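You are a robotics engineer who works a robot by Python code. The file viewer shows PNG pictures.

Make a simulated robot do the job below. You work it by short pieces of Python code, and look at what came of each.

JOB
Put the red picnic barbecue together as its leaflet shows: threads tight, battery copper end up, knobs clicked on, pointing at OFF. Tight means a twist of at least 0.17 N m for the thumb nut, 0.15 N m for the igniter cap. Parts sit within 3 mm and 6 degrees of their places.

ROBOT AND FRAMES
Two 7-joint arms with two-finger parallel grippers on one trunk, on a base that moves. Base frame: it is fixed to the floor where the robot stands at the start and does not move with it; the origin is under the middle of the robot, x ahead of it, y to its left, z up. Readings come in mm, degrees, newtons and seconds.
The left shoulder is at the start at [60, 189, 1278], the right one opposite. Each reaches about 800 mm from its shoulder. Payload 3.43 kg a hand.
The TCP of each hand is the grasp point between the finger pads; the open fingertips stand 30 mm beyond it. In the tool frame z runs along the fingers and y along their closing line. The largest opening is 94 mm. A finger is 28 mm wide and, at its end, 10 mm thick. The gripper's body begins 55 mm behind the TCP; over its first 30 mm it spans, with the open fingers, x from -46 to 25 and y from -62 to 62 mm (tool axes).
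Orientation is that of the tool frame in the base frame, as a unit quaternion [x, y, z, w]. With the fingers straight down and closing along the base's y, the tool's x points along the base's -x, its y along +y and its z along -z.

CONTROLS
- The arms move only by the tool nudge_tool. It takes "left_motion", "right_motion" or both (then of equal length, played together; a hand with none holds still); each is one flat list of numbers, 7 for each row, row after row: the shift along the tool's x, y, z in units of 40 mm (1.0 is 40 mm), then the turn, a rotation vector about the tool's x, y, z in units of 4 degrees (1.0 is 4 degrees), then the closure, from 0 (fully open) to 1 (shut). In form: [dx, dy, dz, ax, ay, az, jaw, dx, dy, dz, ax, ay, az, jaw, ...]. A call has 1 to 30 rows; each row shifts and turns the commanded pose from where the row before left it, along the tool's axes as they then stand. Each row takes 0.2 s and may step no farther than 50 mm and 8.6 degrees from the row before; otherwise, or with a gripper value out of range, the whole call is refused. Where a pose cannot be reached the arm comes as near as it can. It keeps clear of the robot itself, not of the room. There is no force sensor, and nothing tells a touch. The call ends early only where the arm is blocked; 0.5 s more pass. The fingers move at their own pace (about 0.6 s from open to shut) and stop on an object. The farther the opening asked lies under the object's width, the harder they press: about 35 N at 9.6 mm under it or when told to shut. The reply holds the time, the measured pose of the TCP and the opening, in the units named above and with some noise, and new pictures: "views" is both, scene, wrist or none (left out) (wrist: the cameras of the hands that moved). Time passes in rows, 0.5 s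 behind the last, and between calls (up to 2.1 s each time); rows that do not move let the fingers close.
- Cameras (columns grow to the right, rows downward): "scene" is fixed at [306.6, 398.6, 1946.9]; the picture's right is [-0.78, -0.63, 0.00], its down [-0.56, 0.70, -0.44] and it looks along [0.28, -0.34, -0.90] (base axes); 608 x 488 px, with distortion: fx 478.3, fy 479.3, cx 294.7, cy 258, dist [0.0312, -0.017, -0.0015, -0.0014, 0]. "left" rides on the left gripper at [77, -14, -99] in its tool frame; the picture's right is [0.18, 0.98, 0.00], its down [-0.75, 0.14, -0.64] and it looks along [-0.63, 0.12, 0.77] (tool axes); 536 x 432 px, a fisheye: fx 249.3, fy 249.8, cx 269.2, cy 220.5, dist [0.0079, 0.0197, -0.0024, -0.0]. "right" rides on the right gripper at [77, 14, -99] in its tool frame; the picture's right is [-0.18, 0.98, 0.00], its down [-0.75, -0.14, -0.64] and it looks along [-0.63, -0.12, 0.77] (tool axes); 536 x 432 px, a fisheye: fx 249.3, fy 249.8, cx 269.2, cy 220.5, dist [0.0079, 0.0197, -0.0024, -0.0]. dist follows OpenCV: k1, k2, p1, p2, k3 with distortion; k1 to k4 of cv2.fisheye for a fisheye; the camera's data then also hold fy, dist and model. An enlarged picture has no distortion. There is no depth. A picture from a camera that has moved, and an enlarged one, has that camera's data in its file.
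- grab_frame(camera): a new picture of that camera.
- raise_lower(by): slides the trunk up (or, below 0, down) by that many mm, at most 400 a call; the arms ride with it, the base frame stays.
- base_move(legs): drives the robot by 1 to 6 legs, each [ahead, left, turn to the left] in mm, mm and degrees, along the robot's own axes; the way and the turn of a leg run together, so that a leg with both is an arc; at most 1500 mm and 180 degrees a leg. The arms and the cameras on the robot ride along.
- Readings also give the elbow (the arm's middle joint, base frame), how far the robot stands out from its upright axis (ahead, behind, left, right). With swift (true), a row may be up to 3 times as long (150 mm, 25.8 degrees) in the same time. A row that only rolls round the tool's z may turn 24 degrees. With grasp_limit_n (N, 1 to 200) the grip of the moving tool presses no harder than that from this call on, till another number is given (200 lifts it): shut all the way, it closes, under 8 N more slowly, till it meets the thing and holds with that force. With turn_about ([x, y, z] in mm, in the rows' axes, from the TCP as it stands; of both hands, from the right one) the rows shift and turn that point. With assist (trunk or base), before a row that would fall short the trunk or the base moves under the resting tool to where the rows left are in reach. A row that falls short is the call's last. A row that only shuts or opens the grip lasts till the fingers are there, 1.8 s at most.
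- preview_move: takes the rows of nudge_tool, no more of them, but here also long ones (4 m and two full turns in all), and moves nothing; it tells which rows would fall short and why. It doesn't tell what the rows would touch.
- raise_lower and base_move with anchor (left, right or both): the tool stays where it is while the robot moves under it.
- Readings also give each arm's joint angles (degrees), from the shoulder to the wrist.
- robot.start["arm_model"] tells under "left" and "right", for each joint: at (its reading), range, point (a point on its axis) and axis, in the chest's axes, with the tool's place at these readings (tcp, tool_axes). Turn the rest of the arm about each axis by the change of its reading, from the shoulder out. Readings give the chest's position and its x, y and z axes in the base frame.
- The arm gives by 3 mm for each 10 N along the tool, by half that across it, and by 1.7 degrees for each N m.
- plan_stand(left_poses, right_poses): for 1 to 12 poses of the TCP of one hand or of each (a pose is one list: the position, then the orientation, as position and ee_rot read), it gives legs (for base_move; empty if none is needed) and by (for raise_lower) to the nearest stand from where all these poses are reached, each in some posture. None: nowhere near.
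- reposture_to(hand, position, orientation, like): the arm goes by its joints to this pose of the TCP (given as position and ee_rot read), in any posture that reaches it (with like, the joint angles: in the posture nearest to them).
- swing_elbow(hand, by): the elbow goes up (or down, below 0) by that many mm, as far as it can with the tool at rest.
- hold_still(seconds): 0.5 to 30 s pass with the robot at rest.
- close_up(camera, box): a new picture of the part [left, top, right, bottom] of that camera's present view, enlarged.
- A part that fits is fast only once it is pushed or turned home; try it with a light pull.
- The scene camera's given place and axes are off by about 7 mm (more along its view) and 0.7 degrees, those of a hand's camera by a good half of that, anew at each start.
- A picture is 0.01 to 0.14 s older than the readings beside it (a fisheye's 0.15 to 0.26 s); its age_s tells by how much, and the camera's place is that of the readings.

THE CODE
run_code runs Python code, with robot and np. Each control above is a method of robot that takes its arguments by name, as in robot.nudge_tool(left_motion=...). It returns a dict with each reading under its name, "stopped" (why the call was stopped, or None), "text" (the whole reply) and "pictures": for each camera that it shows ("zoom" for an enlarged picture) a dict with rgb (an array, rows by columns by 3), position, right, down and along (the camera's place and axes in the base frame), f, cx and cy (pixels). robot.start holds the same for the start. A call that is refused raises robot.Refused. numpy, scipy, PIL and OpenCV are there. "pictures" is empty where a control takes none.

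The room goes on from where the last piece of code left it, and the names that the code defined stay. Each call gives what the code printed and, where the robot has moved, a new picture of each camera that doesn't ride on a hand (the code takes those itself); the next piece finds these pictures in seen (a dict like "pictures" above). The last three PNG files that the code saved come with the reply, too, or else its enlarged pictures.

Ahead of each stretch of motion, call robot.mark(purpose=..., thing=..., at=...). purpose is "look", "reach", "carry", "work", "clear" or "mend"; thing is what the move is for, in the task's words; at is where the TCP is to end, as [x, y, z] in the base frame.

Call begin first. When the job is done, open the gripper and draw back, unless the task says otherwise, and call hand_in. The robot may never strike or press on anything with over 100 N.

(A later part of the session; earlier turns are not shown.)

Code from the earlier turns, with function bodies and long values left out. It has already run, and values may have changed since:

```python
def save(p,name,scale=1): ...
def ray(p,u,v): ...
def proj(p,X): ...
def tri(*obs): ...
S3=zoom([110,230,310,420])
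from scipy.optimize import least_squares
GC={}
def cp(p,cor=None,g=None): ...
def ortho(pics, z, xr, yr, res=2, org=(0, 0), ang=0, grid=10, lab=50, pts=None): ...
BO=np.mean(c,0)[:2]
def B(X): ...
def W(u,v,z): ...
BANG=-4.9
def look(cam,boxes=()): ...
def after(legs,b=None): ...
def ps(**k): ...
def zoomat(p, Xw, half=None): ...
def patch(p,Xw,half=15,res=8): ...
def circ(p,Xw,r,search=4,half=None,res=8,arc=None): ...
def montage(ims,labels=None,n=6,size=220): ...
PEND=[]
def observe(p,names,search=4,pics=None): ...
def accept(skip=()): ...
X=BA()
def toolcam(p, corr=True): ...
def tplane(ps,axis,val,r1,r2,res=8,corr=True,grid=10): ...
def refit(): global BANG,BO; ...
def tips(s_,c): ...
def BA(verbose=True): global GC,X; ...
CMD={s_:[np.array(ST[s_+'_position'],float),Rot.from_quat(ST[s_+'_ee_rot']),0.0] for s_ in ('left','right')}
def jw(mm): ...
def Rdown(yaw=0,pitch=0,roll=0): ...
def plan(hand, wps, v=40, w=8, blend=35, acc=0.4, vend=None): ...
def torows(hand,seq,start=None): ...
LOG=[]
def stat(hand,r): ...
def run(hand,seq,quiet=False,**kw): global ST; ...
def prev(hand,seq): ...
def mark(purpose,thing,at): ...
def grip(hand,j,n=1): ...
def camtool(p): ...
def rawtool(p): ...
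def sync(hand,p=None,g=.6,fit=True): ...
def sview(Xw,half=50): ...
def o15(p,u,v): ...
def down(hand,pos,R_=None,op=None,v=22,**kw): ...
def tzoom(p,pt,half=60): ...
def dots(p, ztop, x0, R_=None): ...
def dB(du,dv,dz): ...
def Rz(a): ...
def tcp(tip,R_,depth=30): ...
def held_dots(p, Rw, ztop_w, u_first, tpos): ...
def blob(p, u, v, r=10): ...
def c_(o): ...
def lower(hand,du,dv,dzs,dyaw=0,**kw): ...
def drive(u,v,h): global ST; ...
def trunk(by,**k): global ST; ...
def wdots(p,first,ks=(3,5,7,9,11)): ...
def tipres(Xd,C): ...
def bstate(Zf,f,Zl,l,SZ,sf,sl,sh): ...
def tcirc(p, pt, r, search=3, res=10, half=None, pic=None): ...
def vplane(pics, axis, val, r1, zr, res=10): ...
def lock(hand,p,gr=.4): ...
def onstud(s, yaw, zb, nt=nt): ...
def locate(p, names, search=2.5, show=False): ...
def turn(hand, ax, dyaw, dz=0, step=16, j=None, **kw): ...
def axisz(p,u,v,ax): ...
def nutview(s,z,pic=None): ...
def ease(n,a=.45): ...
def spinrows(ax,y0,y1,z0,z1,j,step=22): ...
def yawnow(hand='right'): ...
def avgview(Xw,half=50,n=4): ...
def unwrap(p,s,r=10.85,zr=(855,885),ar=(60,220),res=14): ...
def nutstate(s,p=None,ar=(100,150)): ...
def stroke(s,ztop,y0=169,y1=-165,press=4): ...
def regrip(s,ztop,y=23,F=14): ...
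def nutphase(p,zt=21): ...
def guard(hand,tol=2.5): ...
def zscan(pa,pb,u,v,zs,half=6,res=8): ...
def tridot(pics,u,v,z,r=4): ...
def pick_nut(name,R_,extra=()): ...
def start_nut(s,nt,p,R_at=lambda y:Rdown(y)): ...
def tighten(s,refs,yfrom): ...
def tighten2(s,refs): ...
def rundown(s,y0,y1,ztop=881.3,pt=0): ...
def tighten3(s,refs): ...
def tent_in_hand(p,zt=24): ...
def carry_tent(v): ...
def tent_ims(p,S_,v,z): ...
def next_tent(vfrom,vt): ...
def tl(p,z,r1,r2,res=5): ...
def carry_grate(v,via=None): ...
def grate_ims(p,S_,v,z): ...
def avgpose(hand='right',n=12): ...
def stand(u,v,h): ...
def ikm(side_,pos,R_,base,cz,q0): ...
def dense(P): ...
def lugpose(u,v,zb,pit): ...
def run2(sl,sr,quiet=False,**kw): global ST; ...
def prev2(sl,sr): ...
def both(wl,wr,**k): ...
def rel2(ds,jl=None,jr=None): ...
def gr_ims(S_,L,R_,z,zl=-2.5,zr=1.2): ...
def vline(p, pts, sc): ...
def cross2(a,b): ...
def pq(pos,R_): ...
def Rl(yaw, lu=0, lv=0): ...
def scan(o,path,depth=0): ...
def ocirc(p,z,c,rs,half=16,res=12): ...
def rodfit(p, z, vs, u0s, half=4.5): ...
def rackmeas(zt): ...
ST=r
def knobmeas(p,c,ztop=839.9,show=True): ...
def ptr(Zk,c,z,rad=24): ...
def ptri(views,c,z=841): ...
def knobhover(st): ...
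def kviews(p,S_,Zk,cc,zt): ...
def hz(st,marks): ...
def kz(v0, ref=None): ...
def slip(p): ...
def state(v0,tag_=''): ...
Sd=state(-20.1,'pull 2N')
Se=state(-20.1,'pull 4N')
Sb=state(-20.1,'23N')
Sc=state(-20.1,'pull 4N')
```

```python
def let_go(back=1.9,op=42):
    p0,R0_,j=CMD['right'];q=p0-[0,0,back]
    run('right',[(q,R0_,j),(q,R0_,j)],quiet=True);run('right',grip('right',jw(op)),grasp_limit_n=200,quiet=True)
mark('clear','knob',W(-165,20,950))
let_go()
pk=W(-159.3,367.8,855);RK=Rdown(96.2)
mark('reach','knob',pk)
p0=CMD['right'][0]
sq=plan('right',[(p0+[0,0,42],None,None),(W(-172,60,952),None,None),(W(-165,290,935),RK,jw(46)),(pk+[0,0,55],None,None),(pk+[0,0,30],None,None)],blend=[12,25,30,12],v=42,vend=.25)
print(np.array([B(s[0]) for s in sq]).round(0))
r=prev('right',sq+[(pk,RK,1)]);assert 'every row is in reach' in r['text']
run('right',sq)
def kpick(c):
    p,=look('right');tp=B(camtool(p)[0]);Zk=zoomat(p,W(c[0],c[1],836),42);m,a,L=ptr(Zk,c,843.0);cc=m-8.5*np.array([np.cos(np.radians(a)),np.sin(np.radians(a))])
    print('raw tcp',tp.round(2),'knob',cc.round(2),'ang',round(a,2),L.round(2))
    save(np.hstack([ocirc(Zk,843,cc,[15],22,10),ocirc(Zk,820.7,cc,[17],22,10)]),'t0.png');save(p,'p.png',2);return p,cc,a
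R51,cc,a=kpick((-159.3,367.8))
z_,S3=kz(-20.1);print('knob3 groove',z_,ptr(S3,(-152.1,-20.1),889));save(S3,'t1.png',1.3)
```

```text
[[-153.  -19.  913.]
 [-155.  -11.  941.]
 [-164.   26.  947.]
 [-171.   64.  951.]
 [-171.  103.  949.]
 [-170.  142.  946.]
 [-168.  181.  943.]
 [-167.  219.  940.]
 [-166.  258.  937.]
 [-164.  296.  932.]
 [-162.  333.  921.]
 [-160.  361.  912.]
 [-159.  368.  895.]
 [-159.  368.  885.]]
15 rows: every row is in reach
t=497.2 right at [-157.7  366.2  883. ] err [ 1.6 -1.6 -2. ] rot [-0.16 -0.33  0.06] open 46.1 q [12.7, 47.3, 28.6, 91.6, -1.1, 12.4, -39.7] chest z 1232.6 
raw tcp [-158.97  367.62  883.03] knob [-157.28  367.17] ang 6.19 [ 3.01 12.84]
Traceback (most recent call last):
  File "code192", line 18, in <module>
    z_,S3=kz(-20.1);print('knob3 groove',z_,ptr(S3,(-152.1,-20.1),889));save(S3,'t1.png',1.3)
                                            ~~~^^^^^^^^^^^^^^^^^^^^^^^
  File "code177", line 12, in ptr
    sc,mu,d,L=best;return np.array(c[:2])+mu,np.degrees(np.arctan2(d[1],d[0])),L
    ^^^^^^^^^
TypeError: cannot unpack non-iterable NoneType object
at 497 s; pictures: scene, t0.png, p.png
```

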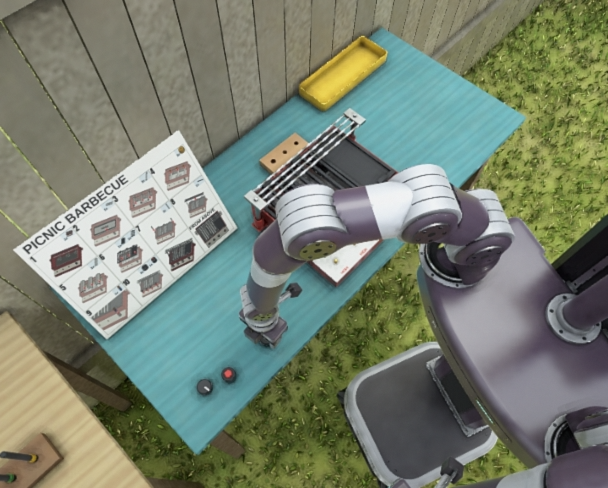

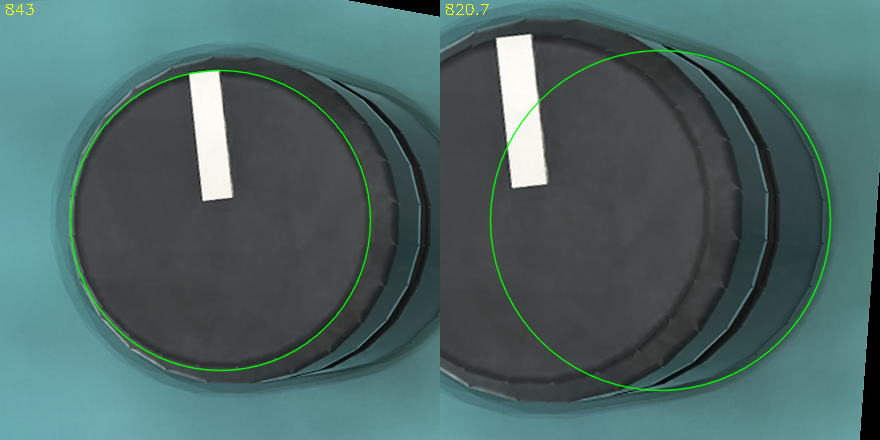

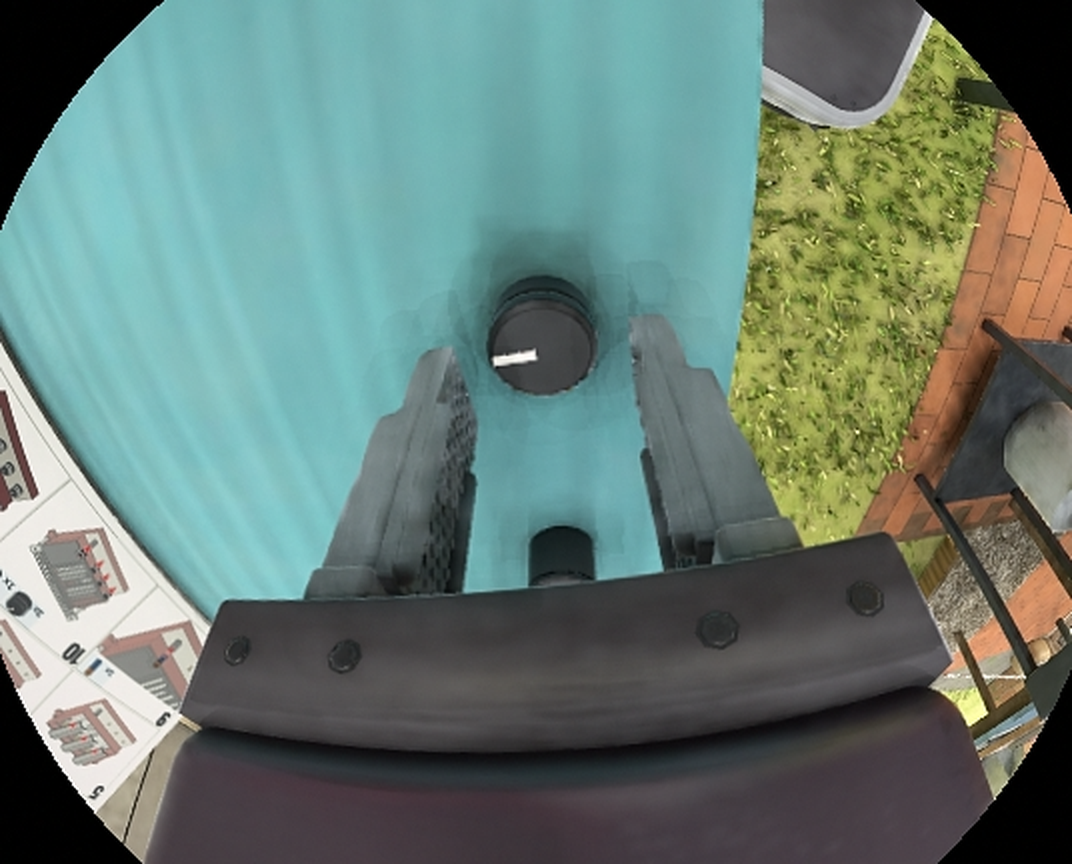

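```python
lock('right',R51,.3)
down('right',W(-157.1,368.2,853.5),Rdown(96.2),v=18,quiet=True);guard('right',3)
run('right',grip('right',1),grasp_limit_n=18)
assert 31<ST['right_opening']<36
CMD['right'][0]=CMD['right'][0]+dB(-1.2,0,1.5)
mark('carry','knob',W(-152,49.7,900))
sq=plan('right',[(W(-158.3,368.2,890),None,None),(W(-162,240,935),Rdown(92),None),(W(-157,90,937),Rdown(90),None),(W(-152.3,49.9,935),None,None),(W(-152.3,49.9,921),None,None)],blend=[18,30,15,8],v=38,acc=.3,vend=.25)
print(np.array([B(s[0]) for s in sq]).round(0))
r=prev('right',sq+[(W(-152,50,890),Rdown(90),1)]);assert 'every row is in reach' in r['text']
run('right',sq);assert 31<ST['right_opening']<36
p,S_,Zk,cc,tp=knobhover('stem2')
```

```text
lock [ 0.31 -0.21 -1.97] [-0.01 -0.08 -0.01]
t=499.4 right at [-157.3  367.4  854.1] err [-0.2 -0.8  0.6] rot [-0.24 -0.25  0.06] open 32.7 q [12.9, 52.6, 28.9, 87.4, -1.1, 11.1, -39.9] chest z 1232.6 
[[-158.  368.  866.]
 [-158.  365.  886.]
 [-159.  337.  901.]
 [-160.  303.  913.]
 [-161.  269.  925.]
 [-162.  235.  933.]
 [-161.  199.  936.]
 [-159.  163.  936.]
 [-158.  127.  937.]
 [-157.   92.  937.]
 [-154.   65.  936.]
 [-152.   50.  930.]
 [-152.   50.  921.]]
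14 rows: every row is in reach
t=502.6 right at [-150.9   48.3  920.8] err [ 1.4 -1.6 -0.2] rot [-0.09 -0.24  0.27] open 32.7 q [71.0, 25.9, 42.0, 121.3, 0.7, -9.3, -93.8] chest z 1228.1 
raw tcp [-151.51   49.23  921.54] knob [-152.     49.57] rel [-0.49  0.34] ang 0.4 [ 2.99 12.06]
at 503 s; pictures: scene, t1.png, p.png
```

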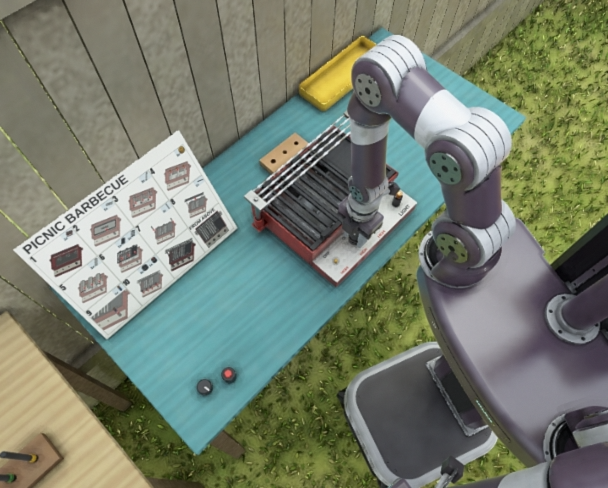

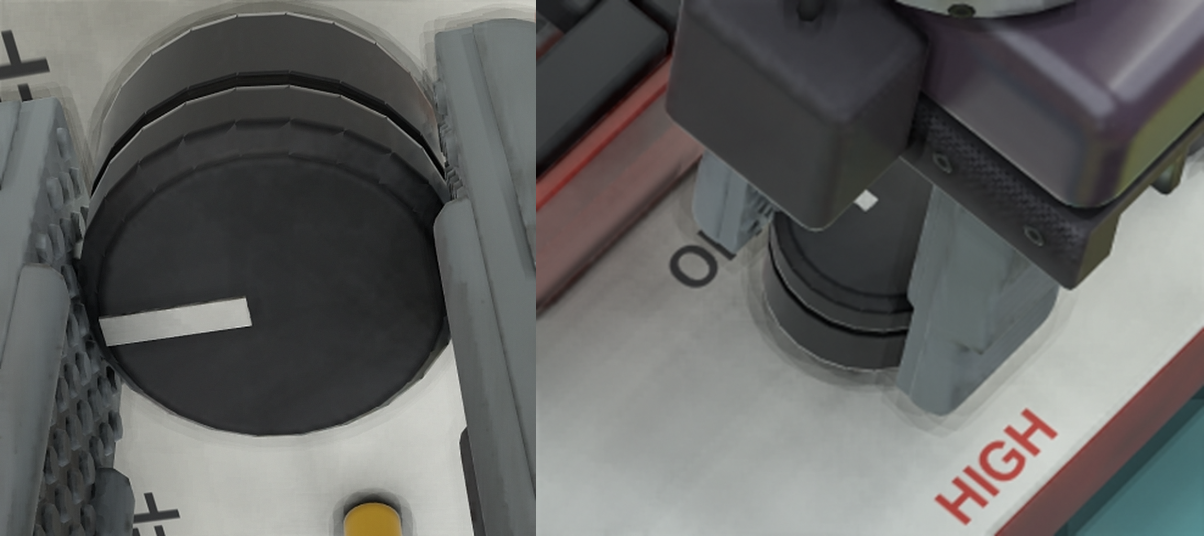

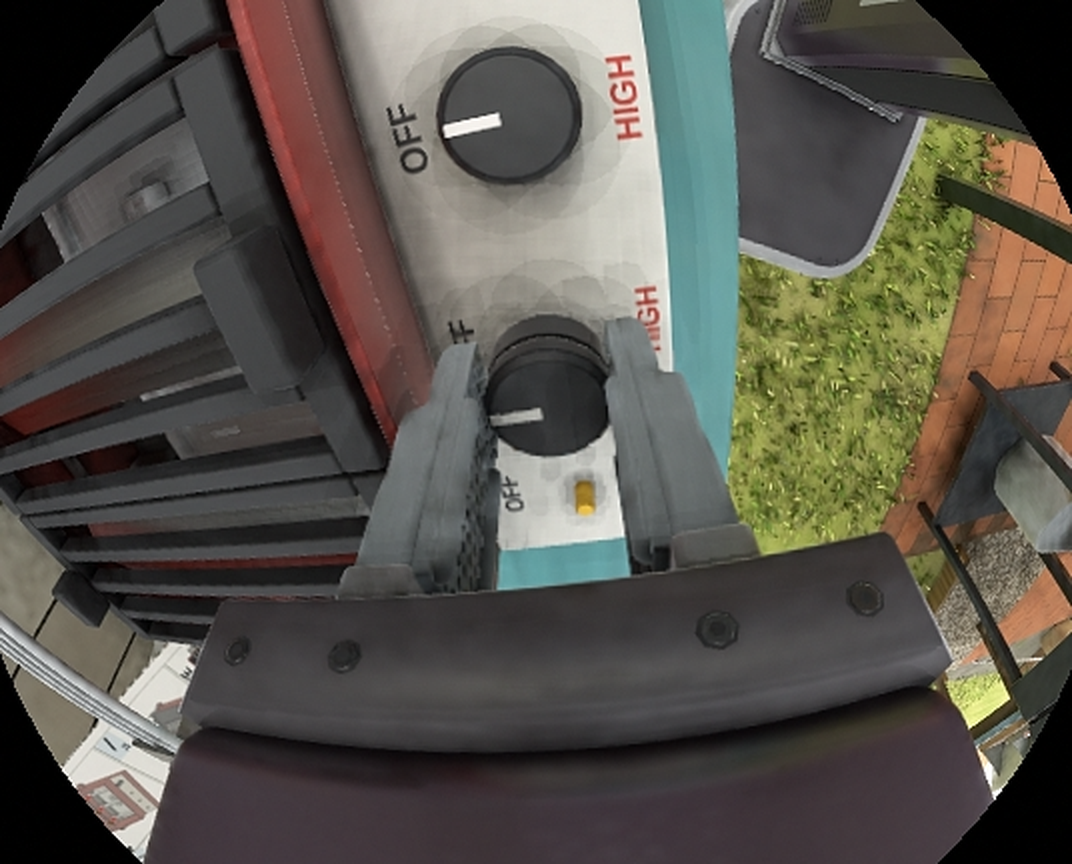

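```python
def locate2(p,names,ptrs,search=3):
    PEND.clear();a,la=observe(p,names,search) if names else ([],[]);ob=[(X[k],o) for k,o in PEND];PEND.clear()
    for v0 in ptrs:
        Z=zoomat(p,W(-148,v0,888.7),45);m,an,L=ptr(Z,(-152.1,v0),888.7,16.5);q=proj(cp(Z),W(m[0],m[1],888.7))[0];ob.append((W(-152.1+8.5,v0,888.7),(Z,q[0],q[1])));print('  placed knob',v0,'angle',round(an,1),L.round(2))
    def f(g):
        r=[g/np.array([1,1,1,.1,.1,.1])]
        for Xk,(z,u,v) in ob:
            o,d=ray(cp(z,g={z['grp']:g}),u,v);r.append(np.cross(d,Xk-o)/.12)
        return np.concatenate(r)
    s=least_squares(f,np.zeros(6),loss='soft_l1');GC[p['grp']]=s.x
    tp,tR=camtool(p);print('located',B(tp).round(2),'cmd',B(CMD['right'][0]).round(2),'res',(np.linalg.norm(s.fun[6:].reshape(-1,3),axis=1)*.12).round(2))
    if names: save(montage(a,la,len(a),250),'loc.png')
    return B(tp)
def ptr_end(Z,c,z):
    # inner end of the pointer: (u of the end, v of its middle line)
    res=20;im=ortho([Z],z,(c[0]-4,c[0]+8),(c[1]-8,c[1]+8),res,BO,BANG,grid=0).min(2).astype(float);m=im>.5*(im.max()+np.median(im))
    rows=np.where(m.sum(1)>2*res)[0];r1=rows.max();cols=np.where(m[max(r1-25,0):r1-5].mean(0)>.5)[0]
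    return np.array([c[0]+8-(r1+1)/res,c[1]+8-(cols.mean()+.5)/res])
def kcentre(p,S_,v0,zt):
    Zk=tzoom(p,[0,0,20],55);o=[]
    for Z in (Zk,S_):
        e=ptr_end(Z,(-152,v0),zt);q=proj(cp(Z),W(e[0],e[1],zt))[0];o.append((cp(Z),q[0],q[1]));print('  ',e.round(2))
    Xp,e=tri(*o);c=B(Xp)-[2,0,0];print('knob top centre',c.round(2),e);kviews(p,S_,Zk,c[:2],c[2]-.2);return c
tb=locate2(p,['stem1'],[-20.1])
c=kcentre(p,S_,49.7,tb[2]-13)
```

```text
placed knob -20.1 angle 0.3 [ 3.02 13.06]
located [-149.53   48.4   921.68] cmd [-152.3   49.9  921. ] res [0.01 0.01]
   [-147.3   49.6]
   [-147.9    48.92]
knob top centre [-149.7    49.16  909.2 ] [0.3, 0.3]
at 503 s; pictures: loc.png, t0.png
```

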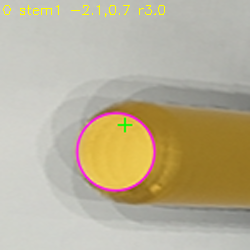

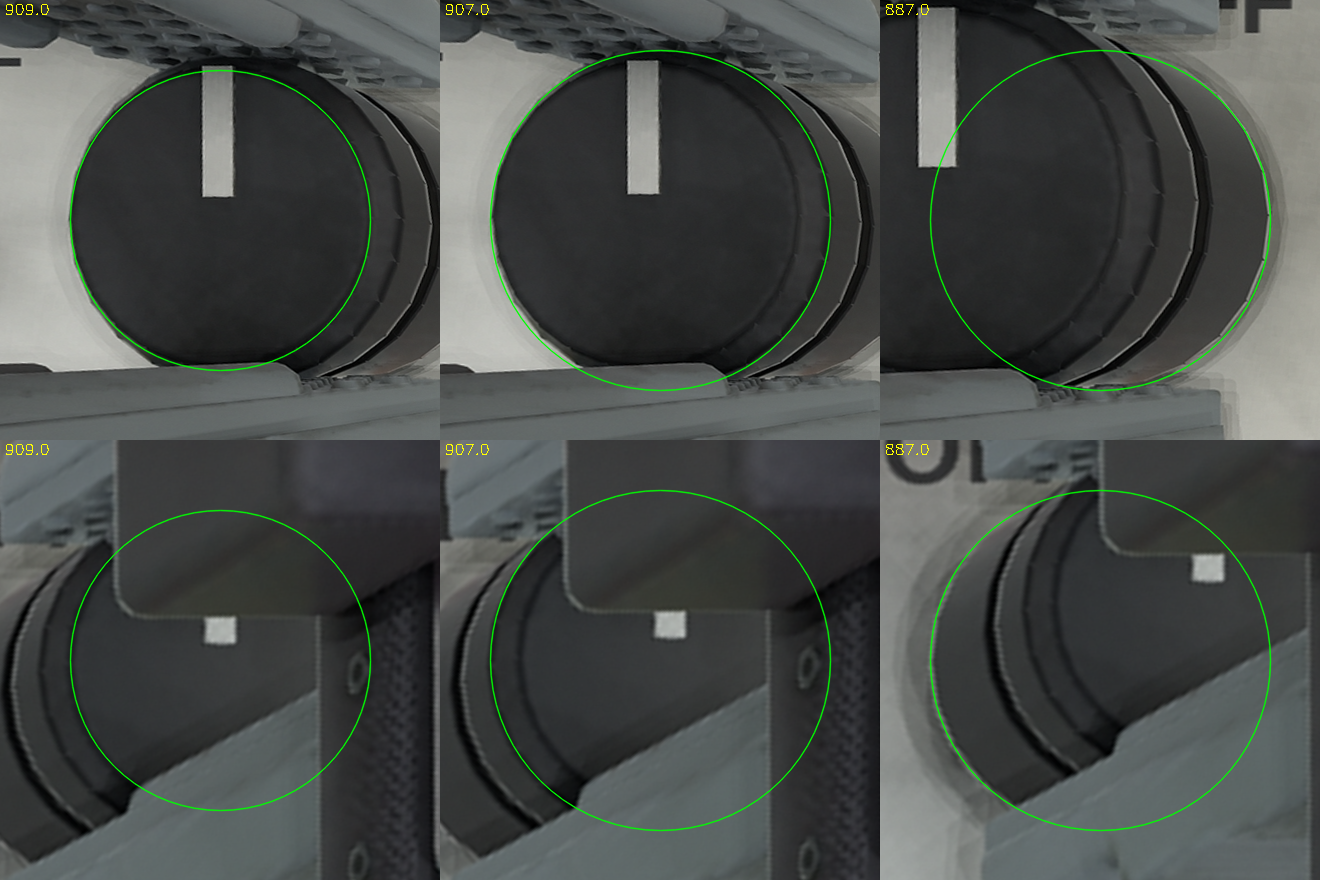

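```python
def seat_knob(du,dv,dyaw,travel,v0):
    mark('work','knob',CMD['right'][0]+dB(du,dv,-travel))
    p0,R0_,j=CMD['right'];R1_=Rz(dyaw)*R0_
    run('right',[(p0+dB(du*f,dv*f,-z),R1_,j) for f,z in ((.7,1),(1,3),(1,6),(1,10),(1,travel-6.5),(1,travel-4))],quiet=True)
    z1,S1=kz(v0);p,=look('right');s1=slip(p);print('on stem: groove',z1,'slip',s1);stat('right',ST)
    assert 880.5<z1<884.6
    gap=z1-878.4
    lower('right',0,0,[1,gap,gap+3,gap+5.5,gap+6.6],quiet=True,grasp_limit_n=32)
    z2,S2=kz(v0);p,=look('right');s2=slip(p);print('pressed: groove',z2,'slip',s2);stat('right',ST)
    return z1,z2,s1,s2,S1,S2
z1,z2,s1,s2,S1,S2=seat_knob(-2.2,.55,-.3,20.4,49.7)
sl_=abs(s2-s1)/.68
assert sl_<.3 and abs(z2-878.4)<.9
up=6.6-(878.4-z2)+1.3
lower('right',0,0,[-3.5,-(up-1.5),-(up-.5),-up],quiet=True);S3=state(49.7,'pull 4N')
save(np.hstack([ocirc(q,866.7,(-152,49.7),[17],22,10) for q in (S1,S2,S3)]),'t0.png')
```

```text
on stem: groove 880.82 slip -1.95
t=504.7 right at [-153.1   49.3  904. ] err [ 1.4 -1.2 -0.6] rot [-0.25 -0.23 -0.  ] open 32.7 q [70.7, 28.9, 43.7, 119.1, 0.9, -12.0, -93.1] chest z 1228.1 
pressed: groove 878.21 slip -1.95
t=505.8 right at [-152.9   49.4  900.4] err [ 1.6 -1.   4.8] rot [ 0.15 -0.17  0.08] open 32.4 q [71.0, 29.7, 43.9, 118.2, -0.4, -12.1, -92.2] chest z 1228.4 
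pull 4N groove z 879.84 slip x -1.97 cmd z 903.3 read 902.9 902.8 open 32.4
at 507 s; pictures: scene, t0.png
```

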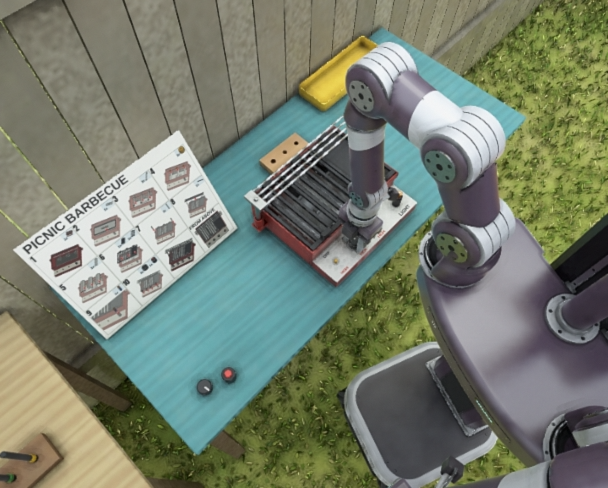

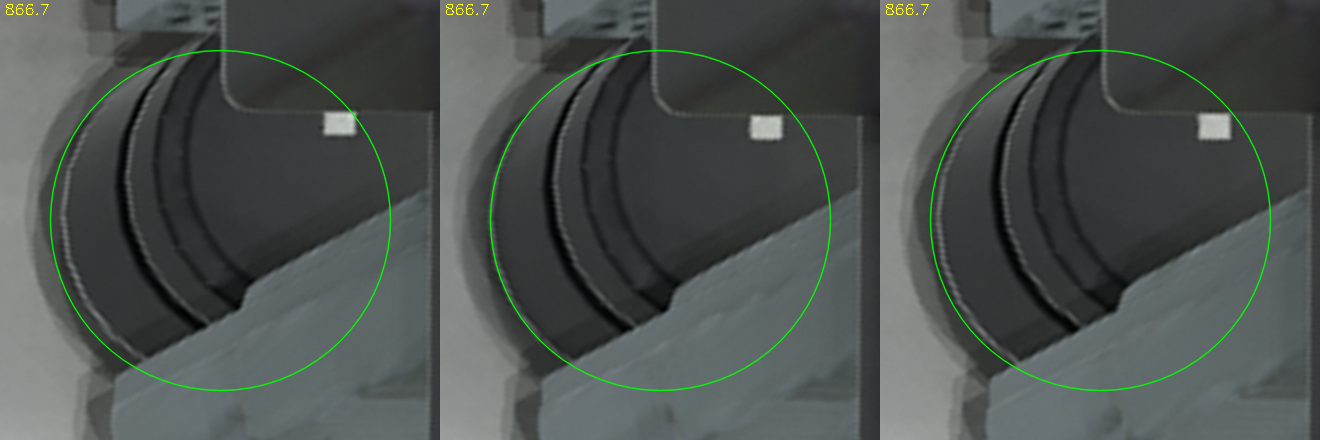

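```python
def reseat(v0,neutral,pull=1.5):
    p0,R0_,j=CMD['right'];at=lambda z:(np.array([p0[0],p0[1],neutral+z]),R0_,j)
    mark('mend','knob',at(34)[0])
    run('right',[at(z) for z in (10,22,31,35)],quiet=True)
    mark('work','knob',at(0)[0])
    run('right',[at(z) for z in (28,19,13,7,2,-2,-5,-6.8)],quiet=True);Sb=state(v0,'22N')
    run('right',[at(z) for z in (-2.8,-.4,pull-.6,pull)],quiet=True);Sc=state(v0,'pull')
    save(np.hstack([ocirc(q,866.7,(-152,v0),[17],22,10) for q in (Sb,Sc)]),'t0.png')
reseat(49.7,901.8)
```

```text
22N groove z 878.1 slip x -2.0 cmd z 895.0 read 901.8 902.4 open 32.4
pull groove z 878.1 slip x -2.0 cmd z 903.3 read 901.8 902.4 open 32.4
at 511 s; pictures: scene, t0.png
```

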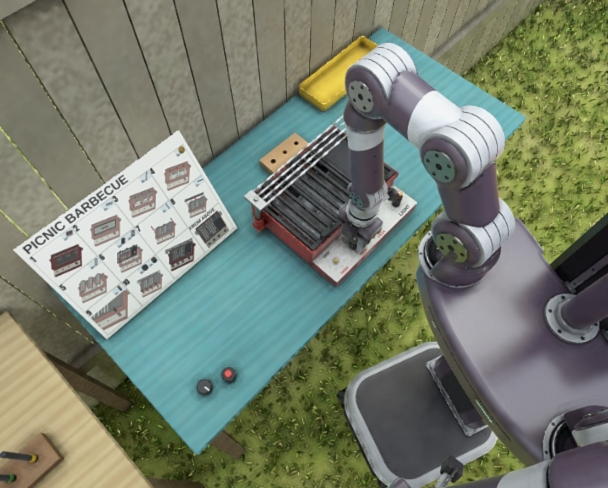

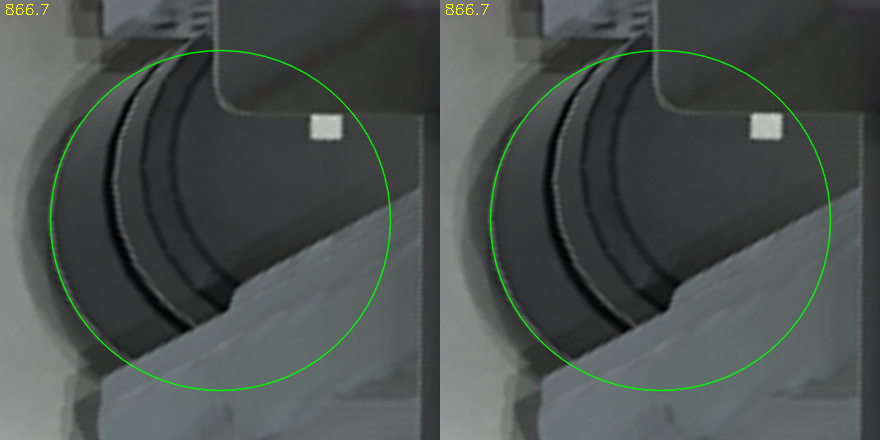

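```python
mark('clear','knob',W(-170,110,950))
let_go(1.7)
pk=W(-139.6,542.8,855);RK=Rdown(-82.07)
mark('reach','knob',pk)
p0=CMD['right'][0]
sq=plan('right',[(p0+[0,0,42],None,None),(W(-180,130,955),Rdown(75),None),(W(-170,330,950),Rdown(0),jw(46)),(pk+[0,0,62],RK,None),(pk+[0,0,30],None,None)],blend=[12,25,30,12],v=42,w=8.3,vend=.25)
print(np.array([[*B(s[0]),np.degrees(np.arctan2(*(-(Rz(-BANG)*s[1]).apply([1,0,0]))[1::-1]))] for s in sq]).round(0)[:9])
r=prev('right',sq+[(pk,RK,1)]);assert 'every row is in reach' in r['text']
run('right',sq)
R52,cc,a=kpick((-139.6,542.8))
Zc=zoomat(R52,W(-160,487,840),45);save(Zc,'t1.png',1.4)
```

```text
[[-154.   50.  918.   90.]
 [-158.   61.  945.   88.]
 [-170.  100.  951.   80.]
 [-178.  135.  954.   73.]
 [-179.  158.  954.   64.]
 [-177.  180.  954.   56.]
 [-176.  202.  953.   48.]
 [-175.  224.  953.   40.]
 [-174.  246.  952.   32.]]
26 rows: every row is in reach
t=518.0 right at [-139.5  542.8  884.2] err [ 0.1  0.  -0.8] rot [-0.49  0.15  0.36] open 45.1 q [3.9, 77.5, 2.0, 55.1, -0.1, 45.8, 146.0] chest z 1225.8 
raw tcp [-139.59  542.84  884.8 ] knob [-138.51  543.03] ang -172.21 [ 2.99 12.92]
at 518 s; pictures: scene, t0.png, p.png, t1.png
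```

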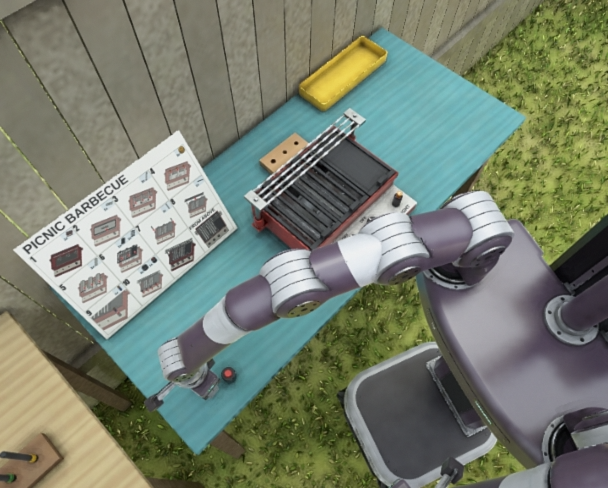

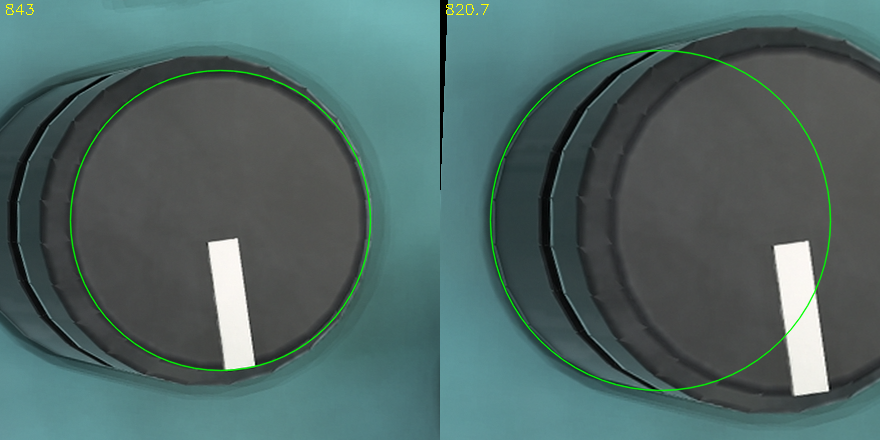

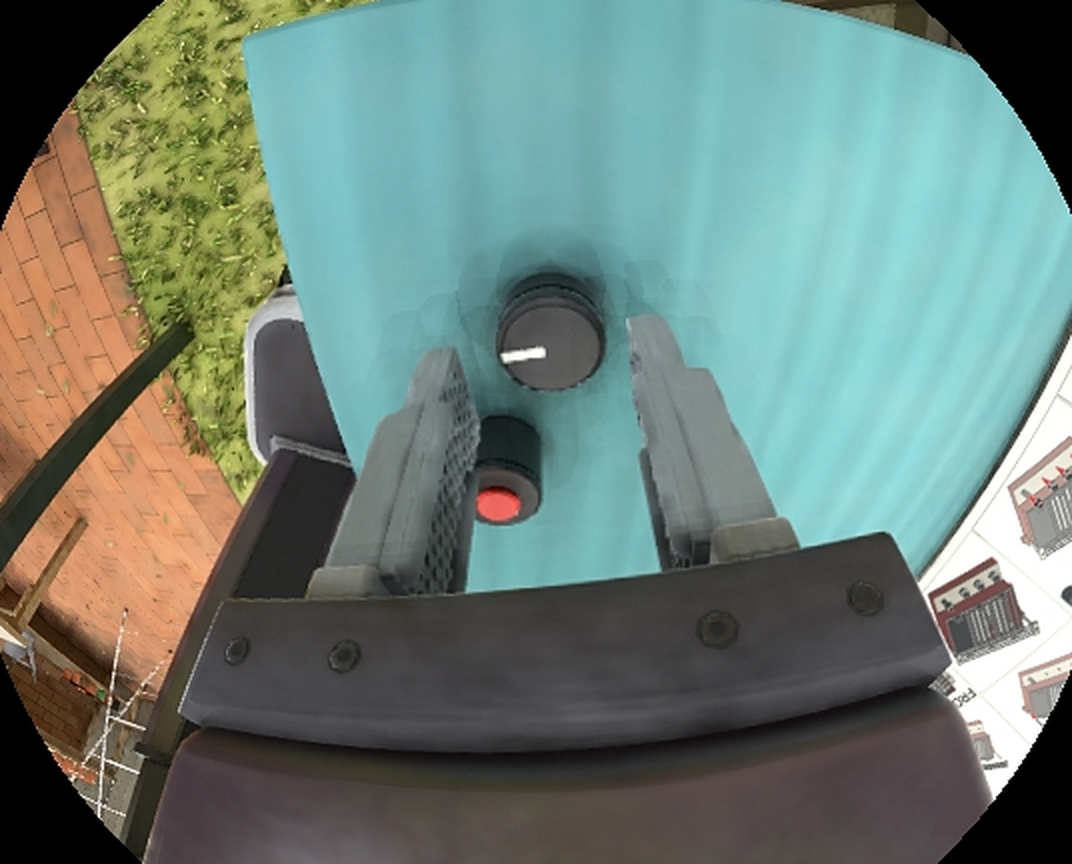

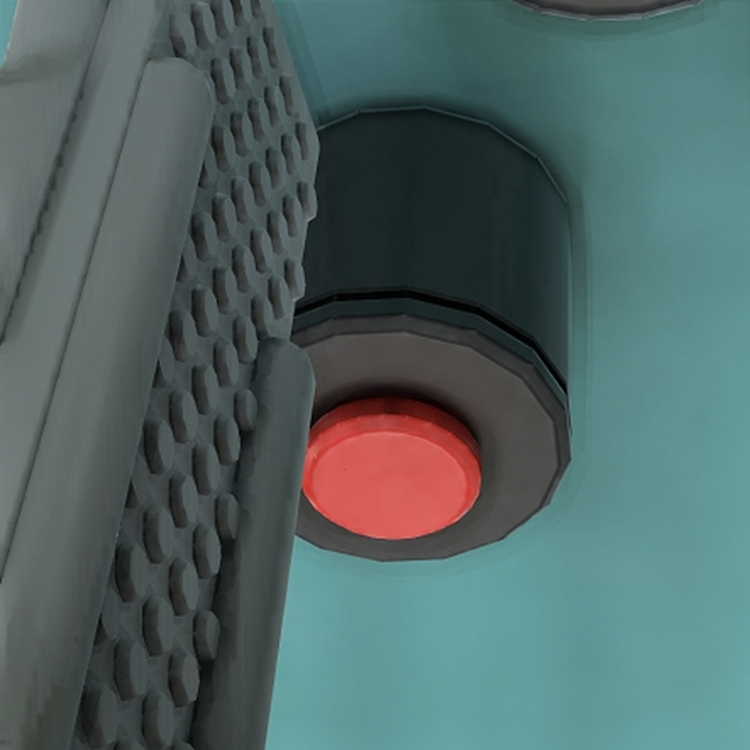

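```python
lock('right',R52,.3)
down('right',W(-138.6,542.6,854.5),Rdown(-82.2),v=18,quiet=True);guard('right',3)
run('right',grip('right',1),grasp_limit_n=18)
assert 31<ST['right_opening']<36
mark('carry','knob',W(-152,119.9,900))
sq=plan('right',[(W(-138.6,542.6,905),None,None),(W(-160,350,938),Rdown(0),None),(W(-162,170,940),Rdown(84),None),(W(-153.6,120.3,936),Rdown(90),None),(W(-153.6,120.3,921),None,None)],blend=[18,30,15,8],v=38,w=8.3,acc=.3,vend=.25)
r=prev('right',sq+[(W(-152,120,890),Rdown(90),1)]);assert 'every row is in reach' in r['text']
run('right',sq,quiet=True);run('right',grip('right',1,2),grasp_limit_n=30);assert 31<ST['right_opening']<36
p,S_,Zk,cc,tp=knobhover('stem1')
tb=locate2(p,[],[49.7])
c=kcentre(p,S_,119.9,tb[2]-13)
```

```text
lock [ 0.01  0.04 -0.2 ] [-0.11  0.02  0.1 ]
t=520.3 right at [-139.1  541.4  854.8] err [-0.5 -1.2  0.3] rot [-0.    0.16  0.  ] open 32.8 q [4.1, 82.4, 1.8, 51.1, 0.2, 44.6, 146.1] chest z 1225.8 
27 rows: every row is in reach
t=527.2 right at [-152.6  119.3  919.3] err [ 1.  -1.  -1.7] rot [0.01 0.16 0.27] open 32.7 q [53.0, 11.2, 61.5, 107.5, -27.7, -0.1, -47.4] chest z 1226.6 
raw tcp [-152.62  119.51  919.44] knob [-152.92  117.5 ] rel [-0.31 -2.01] ang 0.3 [ 2.97 12.75]
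  placed knob 49.7 angle -0.4 [ 2.96 12.74]
located [-152.3   118.89  919.45] cmd [-153.6  120.3  921. ] res [0.01]
   [-150.25  117.7 ]
   [-150.8  117.8]
knob top centre [-152.45  117.77  906.3 ] [0.3, 0.3]
at 527 s; pictures: scene, t1.png, p.png, t0.png
```

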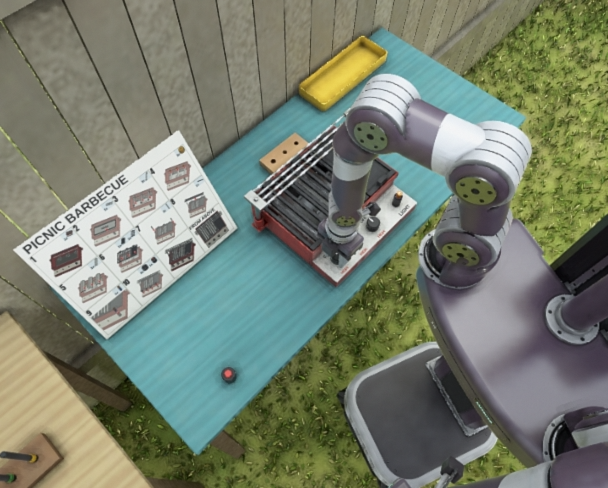

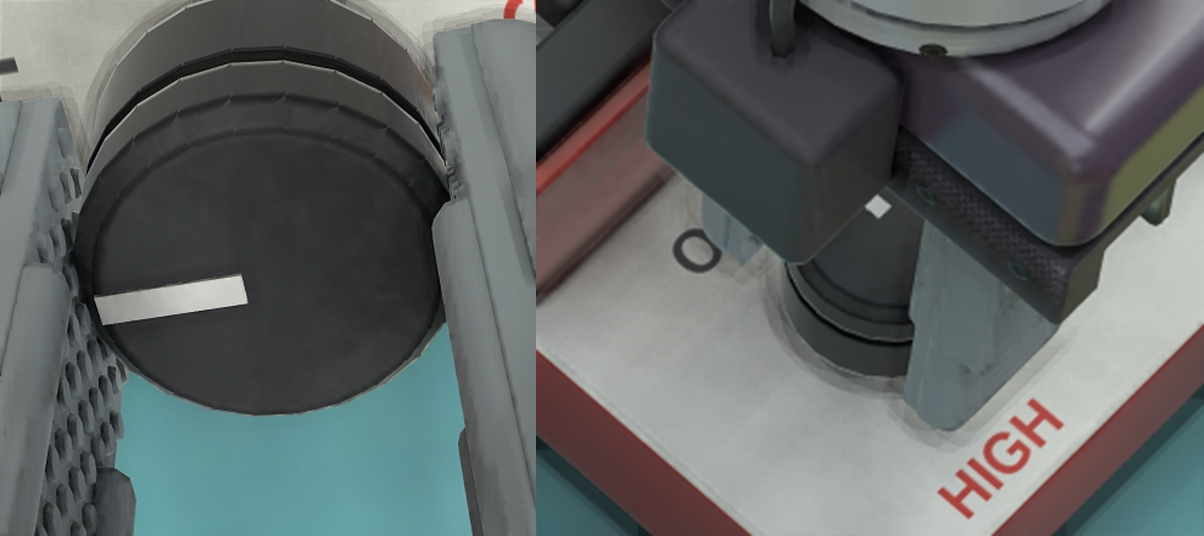

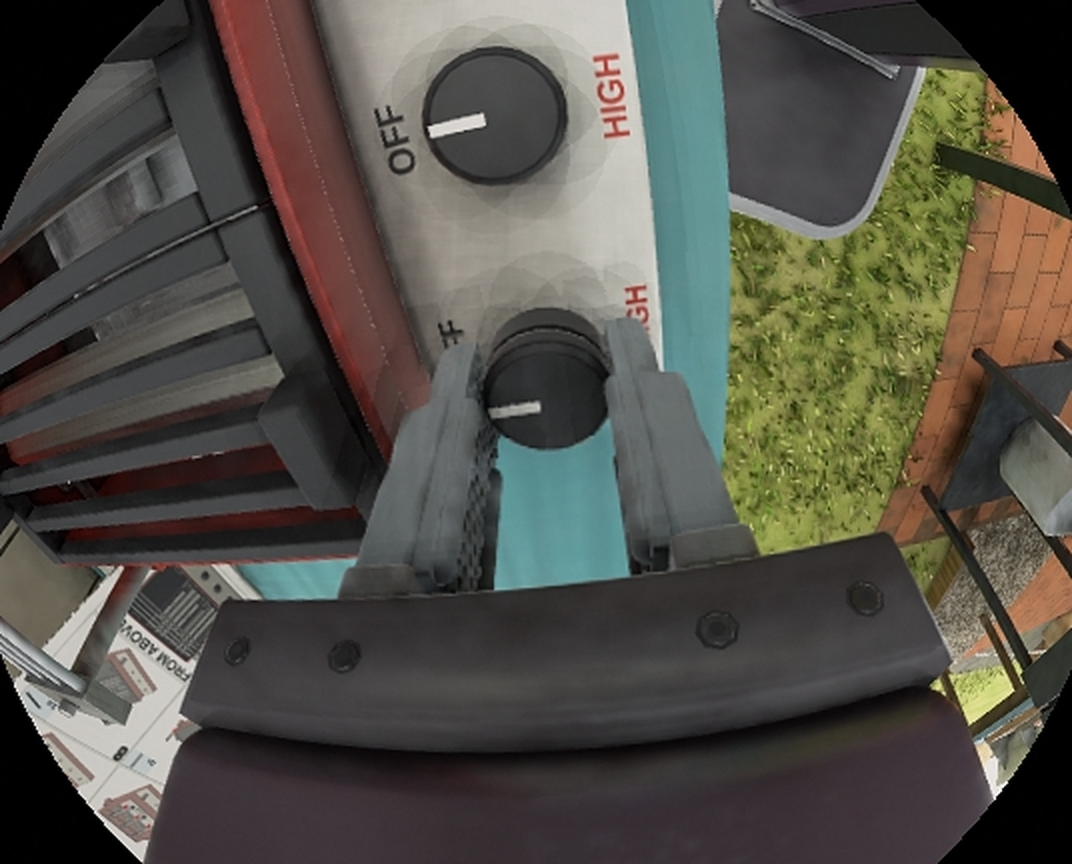

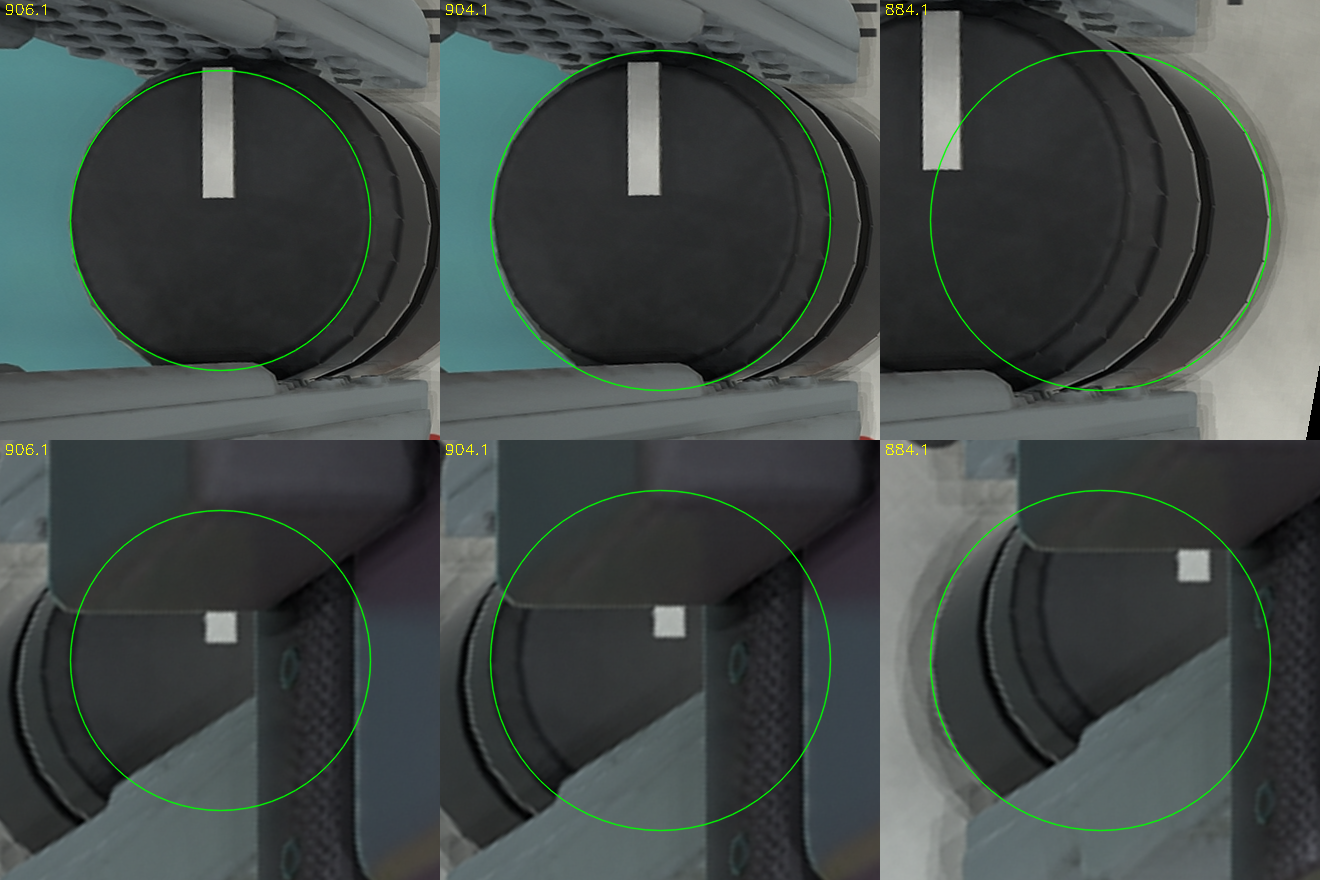

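```python
mark('work','knob',CMD['right'][0]+dB(.4,1.9,-18))
p0,R0_,j=CMD['right'];R1_=Rz(-.3)*R0_
run('right',[(p0+dB(.4*f,1.9*f,-z),R1_,j) for f,z in ((.7,.8),(1,2.5),(1,6),(1,10))],quiet=True)
z1,S1=kz(119.9);print('groove',z1);stat('right',ST)
assert 884.5<z1<888.5
neutral=CMD['right'][0][2]-(z1-878.0);print('neutral',neutral)
p0,R0_,j=CMD['right'];at=lambda z:(np.array([p0[0],p0[1],neutral+z]),R0_,j)
run('right',[at(z) for z in (5.5,2,-2,-5,-6.8)],quiet=True);Sb=state(119.9,'22N')
z2=kz(119.9)[0];neutral+=z2-878.0
run('right',[at(z) for z in (-2.8,-.4,.8,1.4)],quiet=True);Sc=state(119.9,'pull')
save(np.hstack([ocirc(q,866.7,(-152,119.9),[17],22,10) for q in (S1,Sb,Sc)]),'t0.png')
```

```text
groove 885.91
t=528.5 right at [-151.7  120.8  910.1] err [ 1.5 -1.4 -0.9] rot [ 0.01  0.16 -0.  ] open 32.7 q [52.5, 11.4, 64.6, 104.1, -27.2, 0.0, -46.9] chest z 1226.6 
neutral 903.09
22N groove z 878.28 slip x 0.45 cmd z 896.3 read 901.9 901.9 open 32.7
pull groove z 881.72 slip x 0.45 cmd z 904.8 read 904.2 905.1 open 32.7
at 531 s; pictures: scene, t0.png
```

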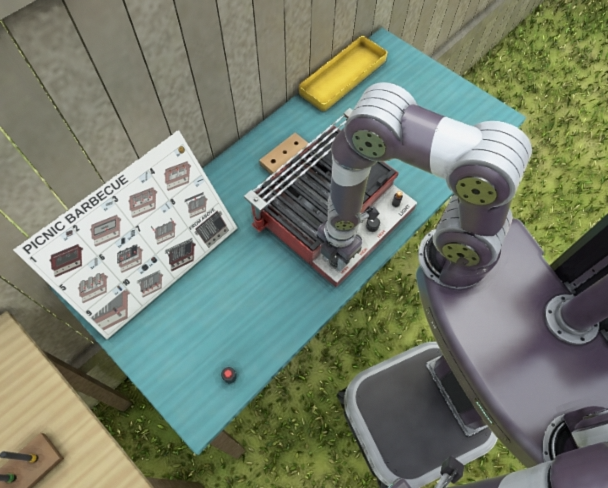

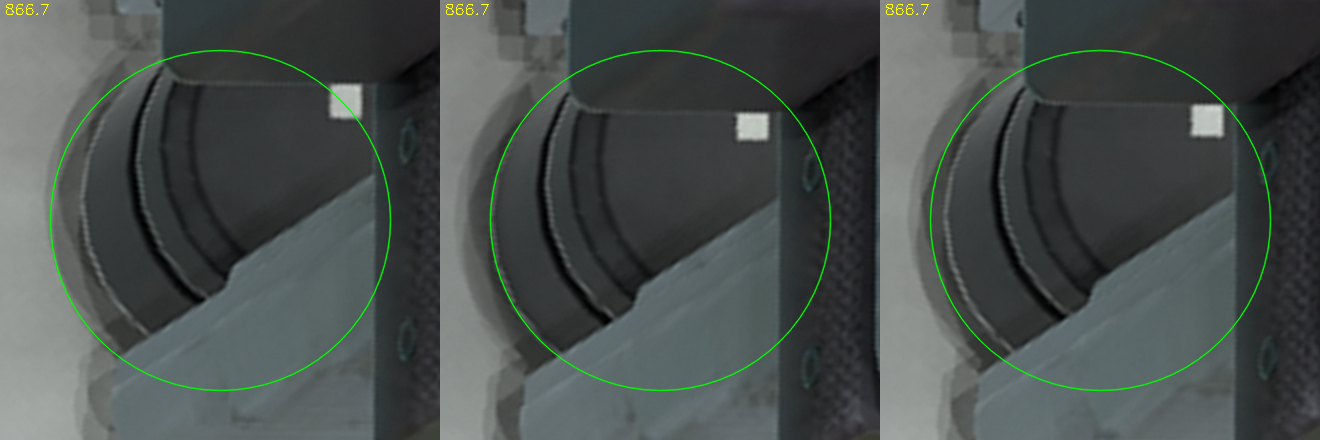

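```python
reseat(119.9,901.9,1.4)
```

```text
22N groove z 878.28 slip x 0.45 cmd z 895.1 read 901.5 901.1 open 32.7
pull groove z 878.28 slip x 0.45 cmd z 903.3 read 901.5 901.1 open 32.7
at 535 s; pictures: scene, t0.png
```

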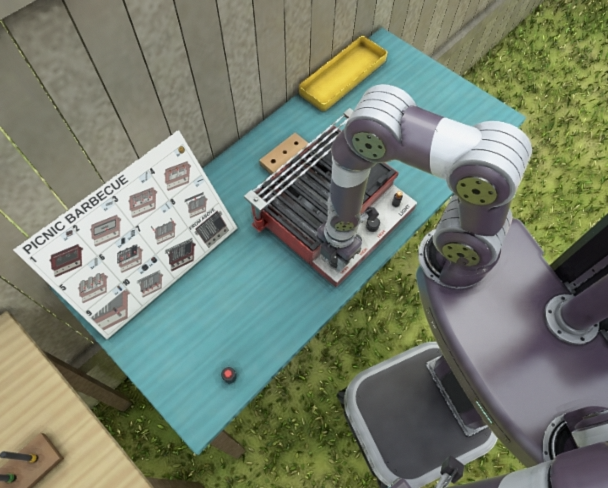

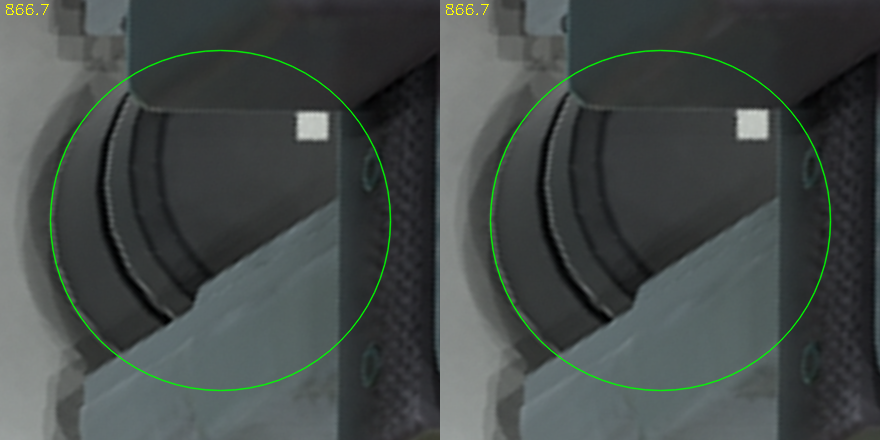

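```python
state(119.9,'later')
ST=robot.hold_still(seconds=2);state(119.9,'+2s');print(ST['time_s'],ST['chest position'])
```

```text
later groove z 878.28 slip x 0.45 cmd z 903.3 read 901.5 901.1 open 32.7
+2s groove z 878.28 slip x 0.45 cmd z 903.3 read 901.5 901.7 open 32.7
536.6 [136.7, -67.8, 1225.9]
at 537 s; pictures: scene, 1425_zoom.png, 1426_zoom.png, 1428_zoom.png
```

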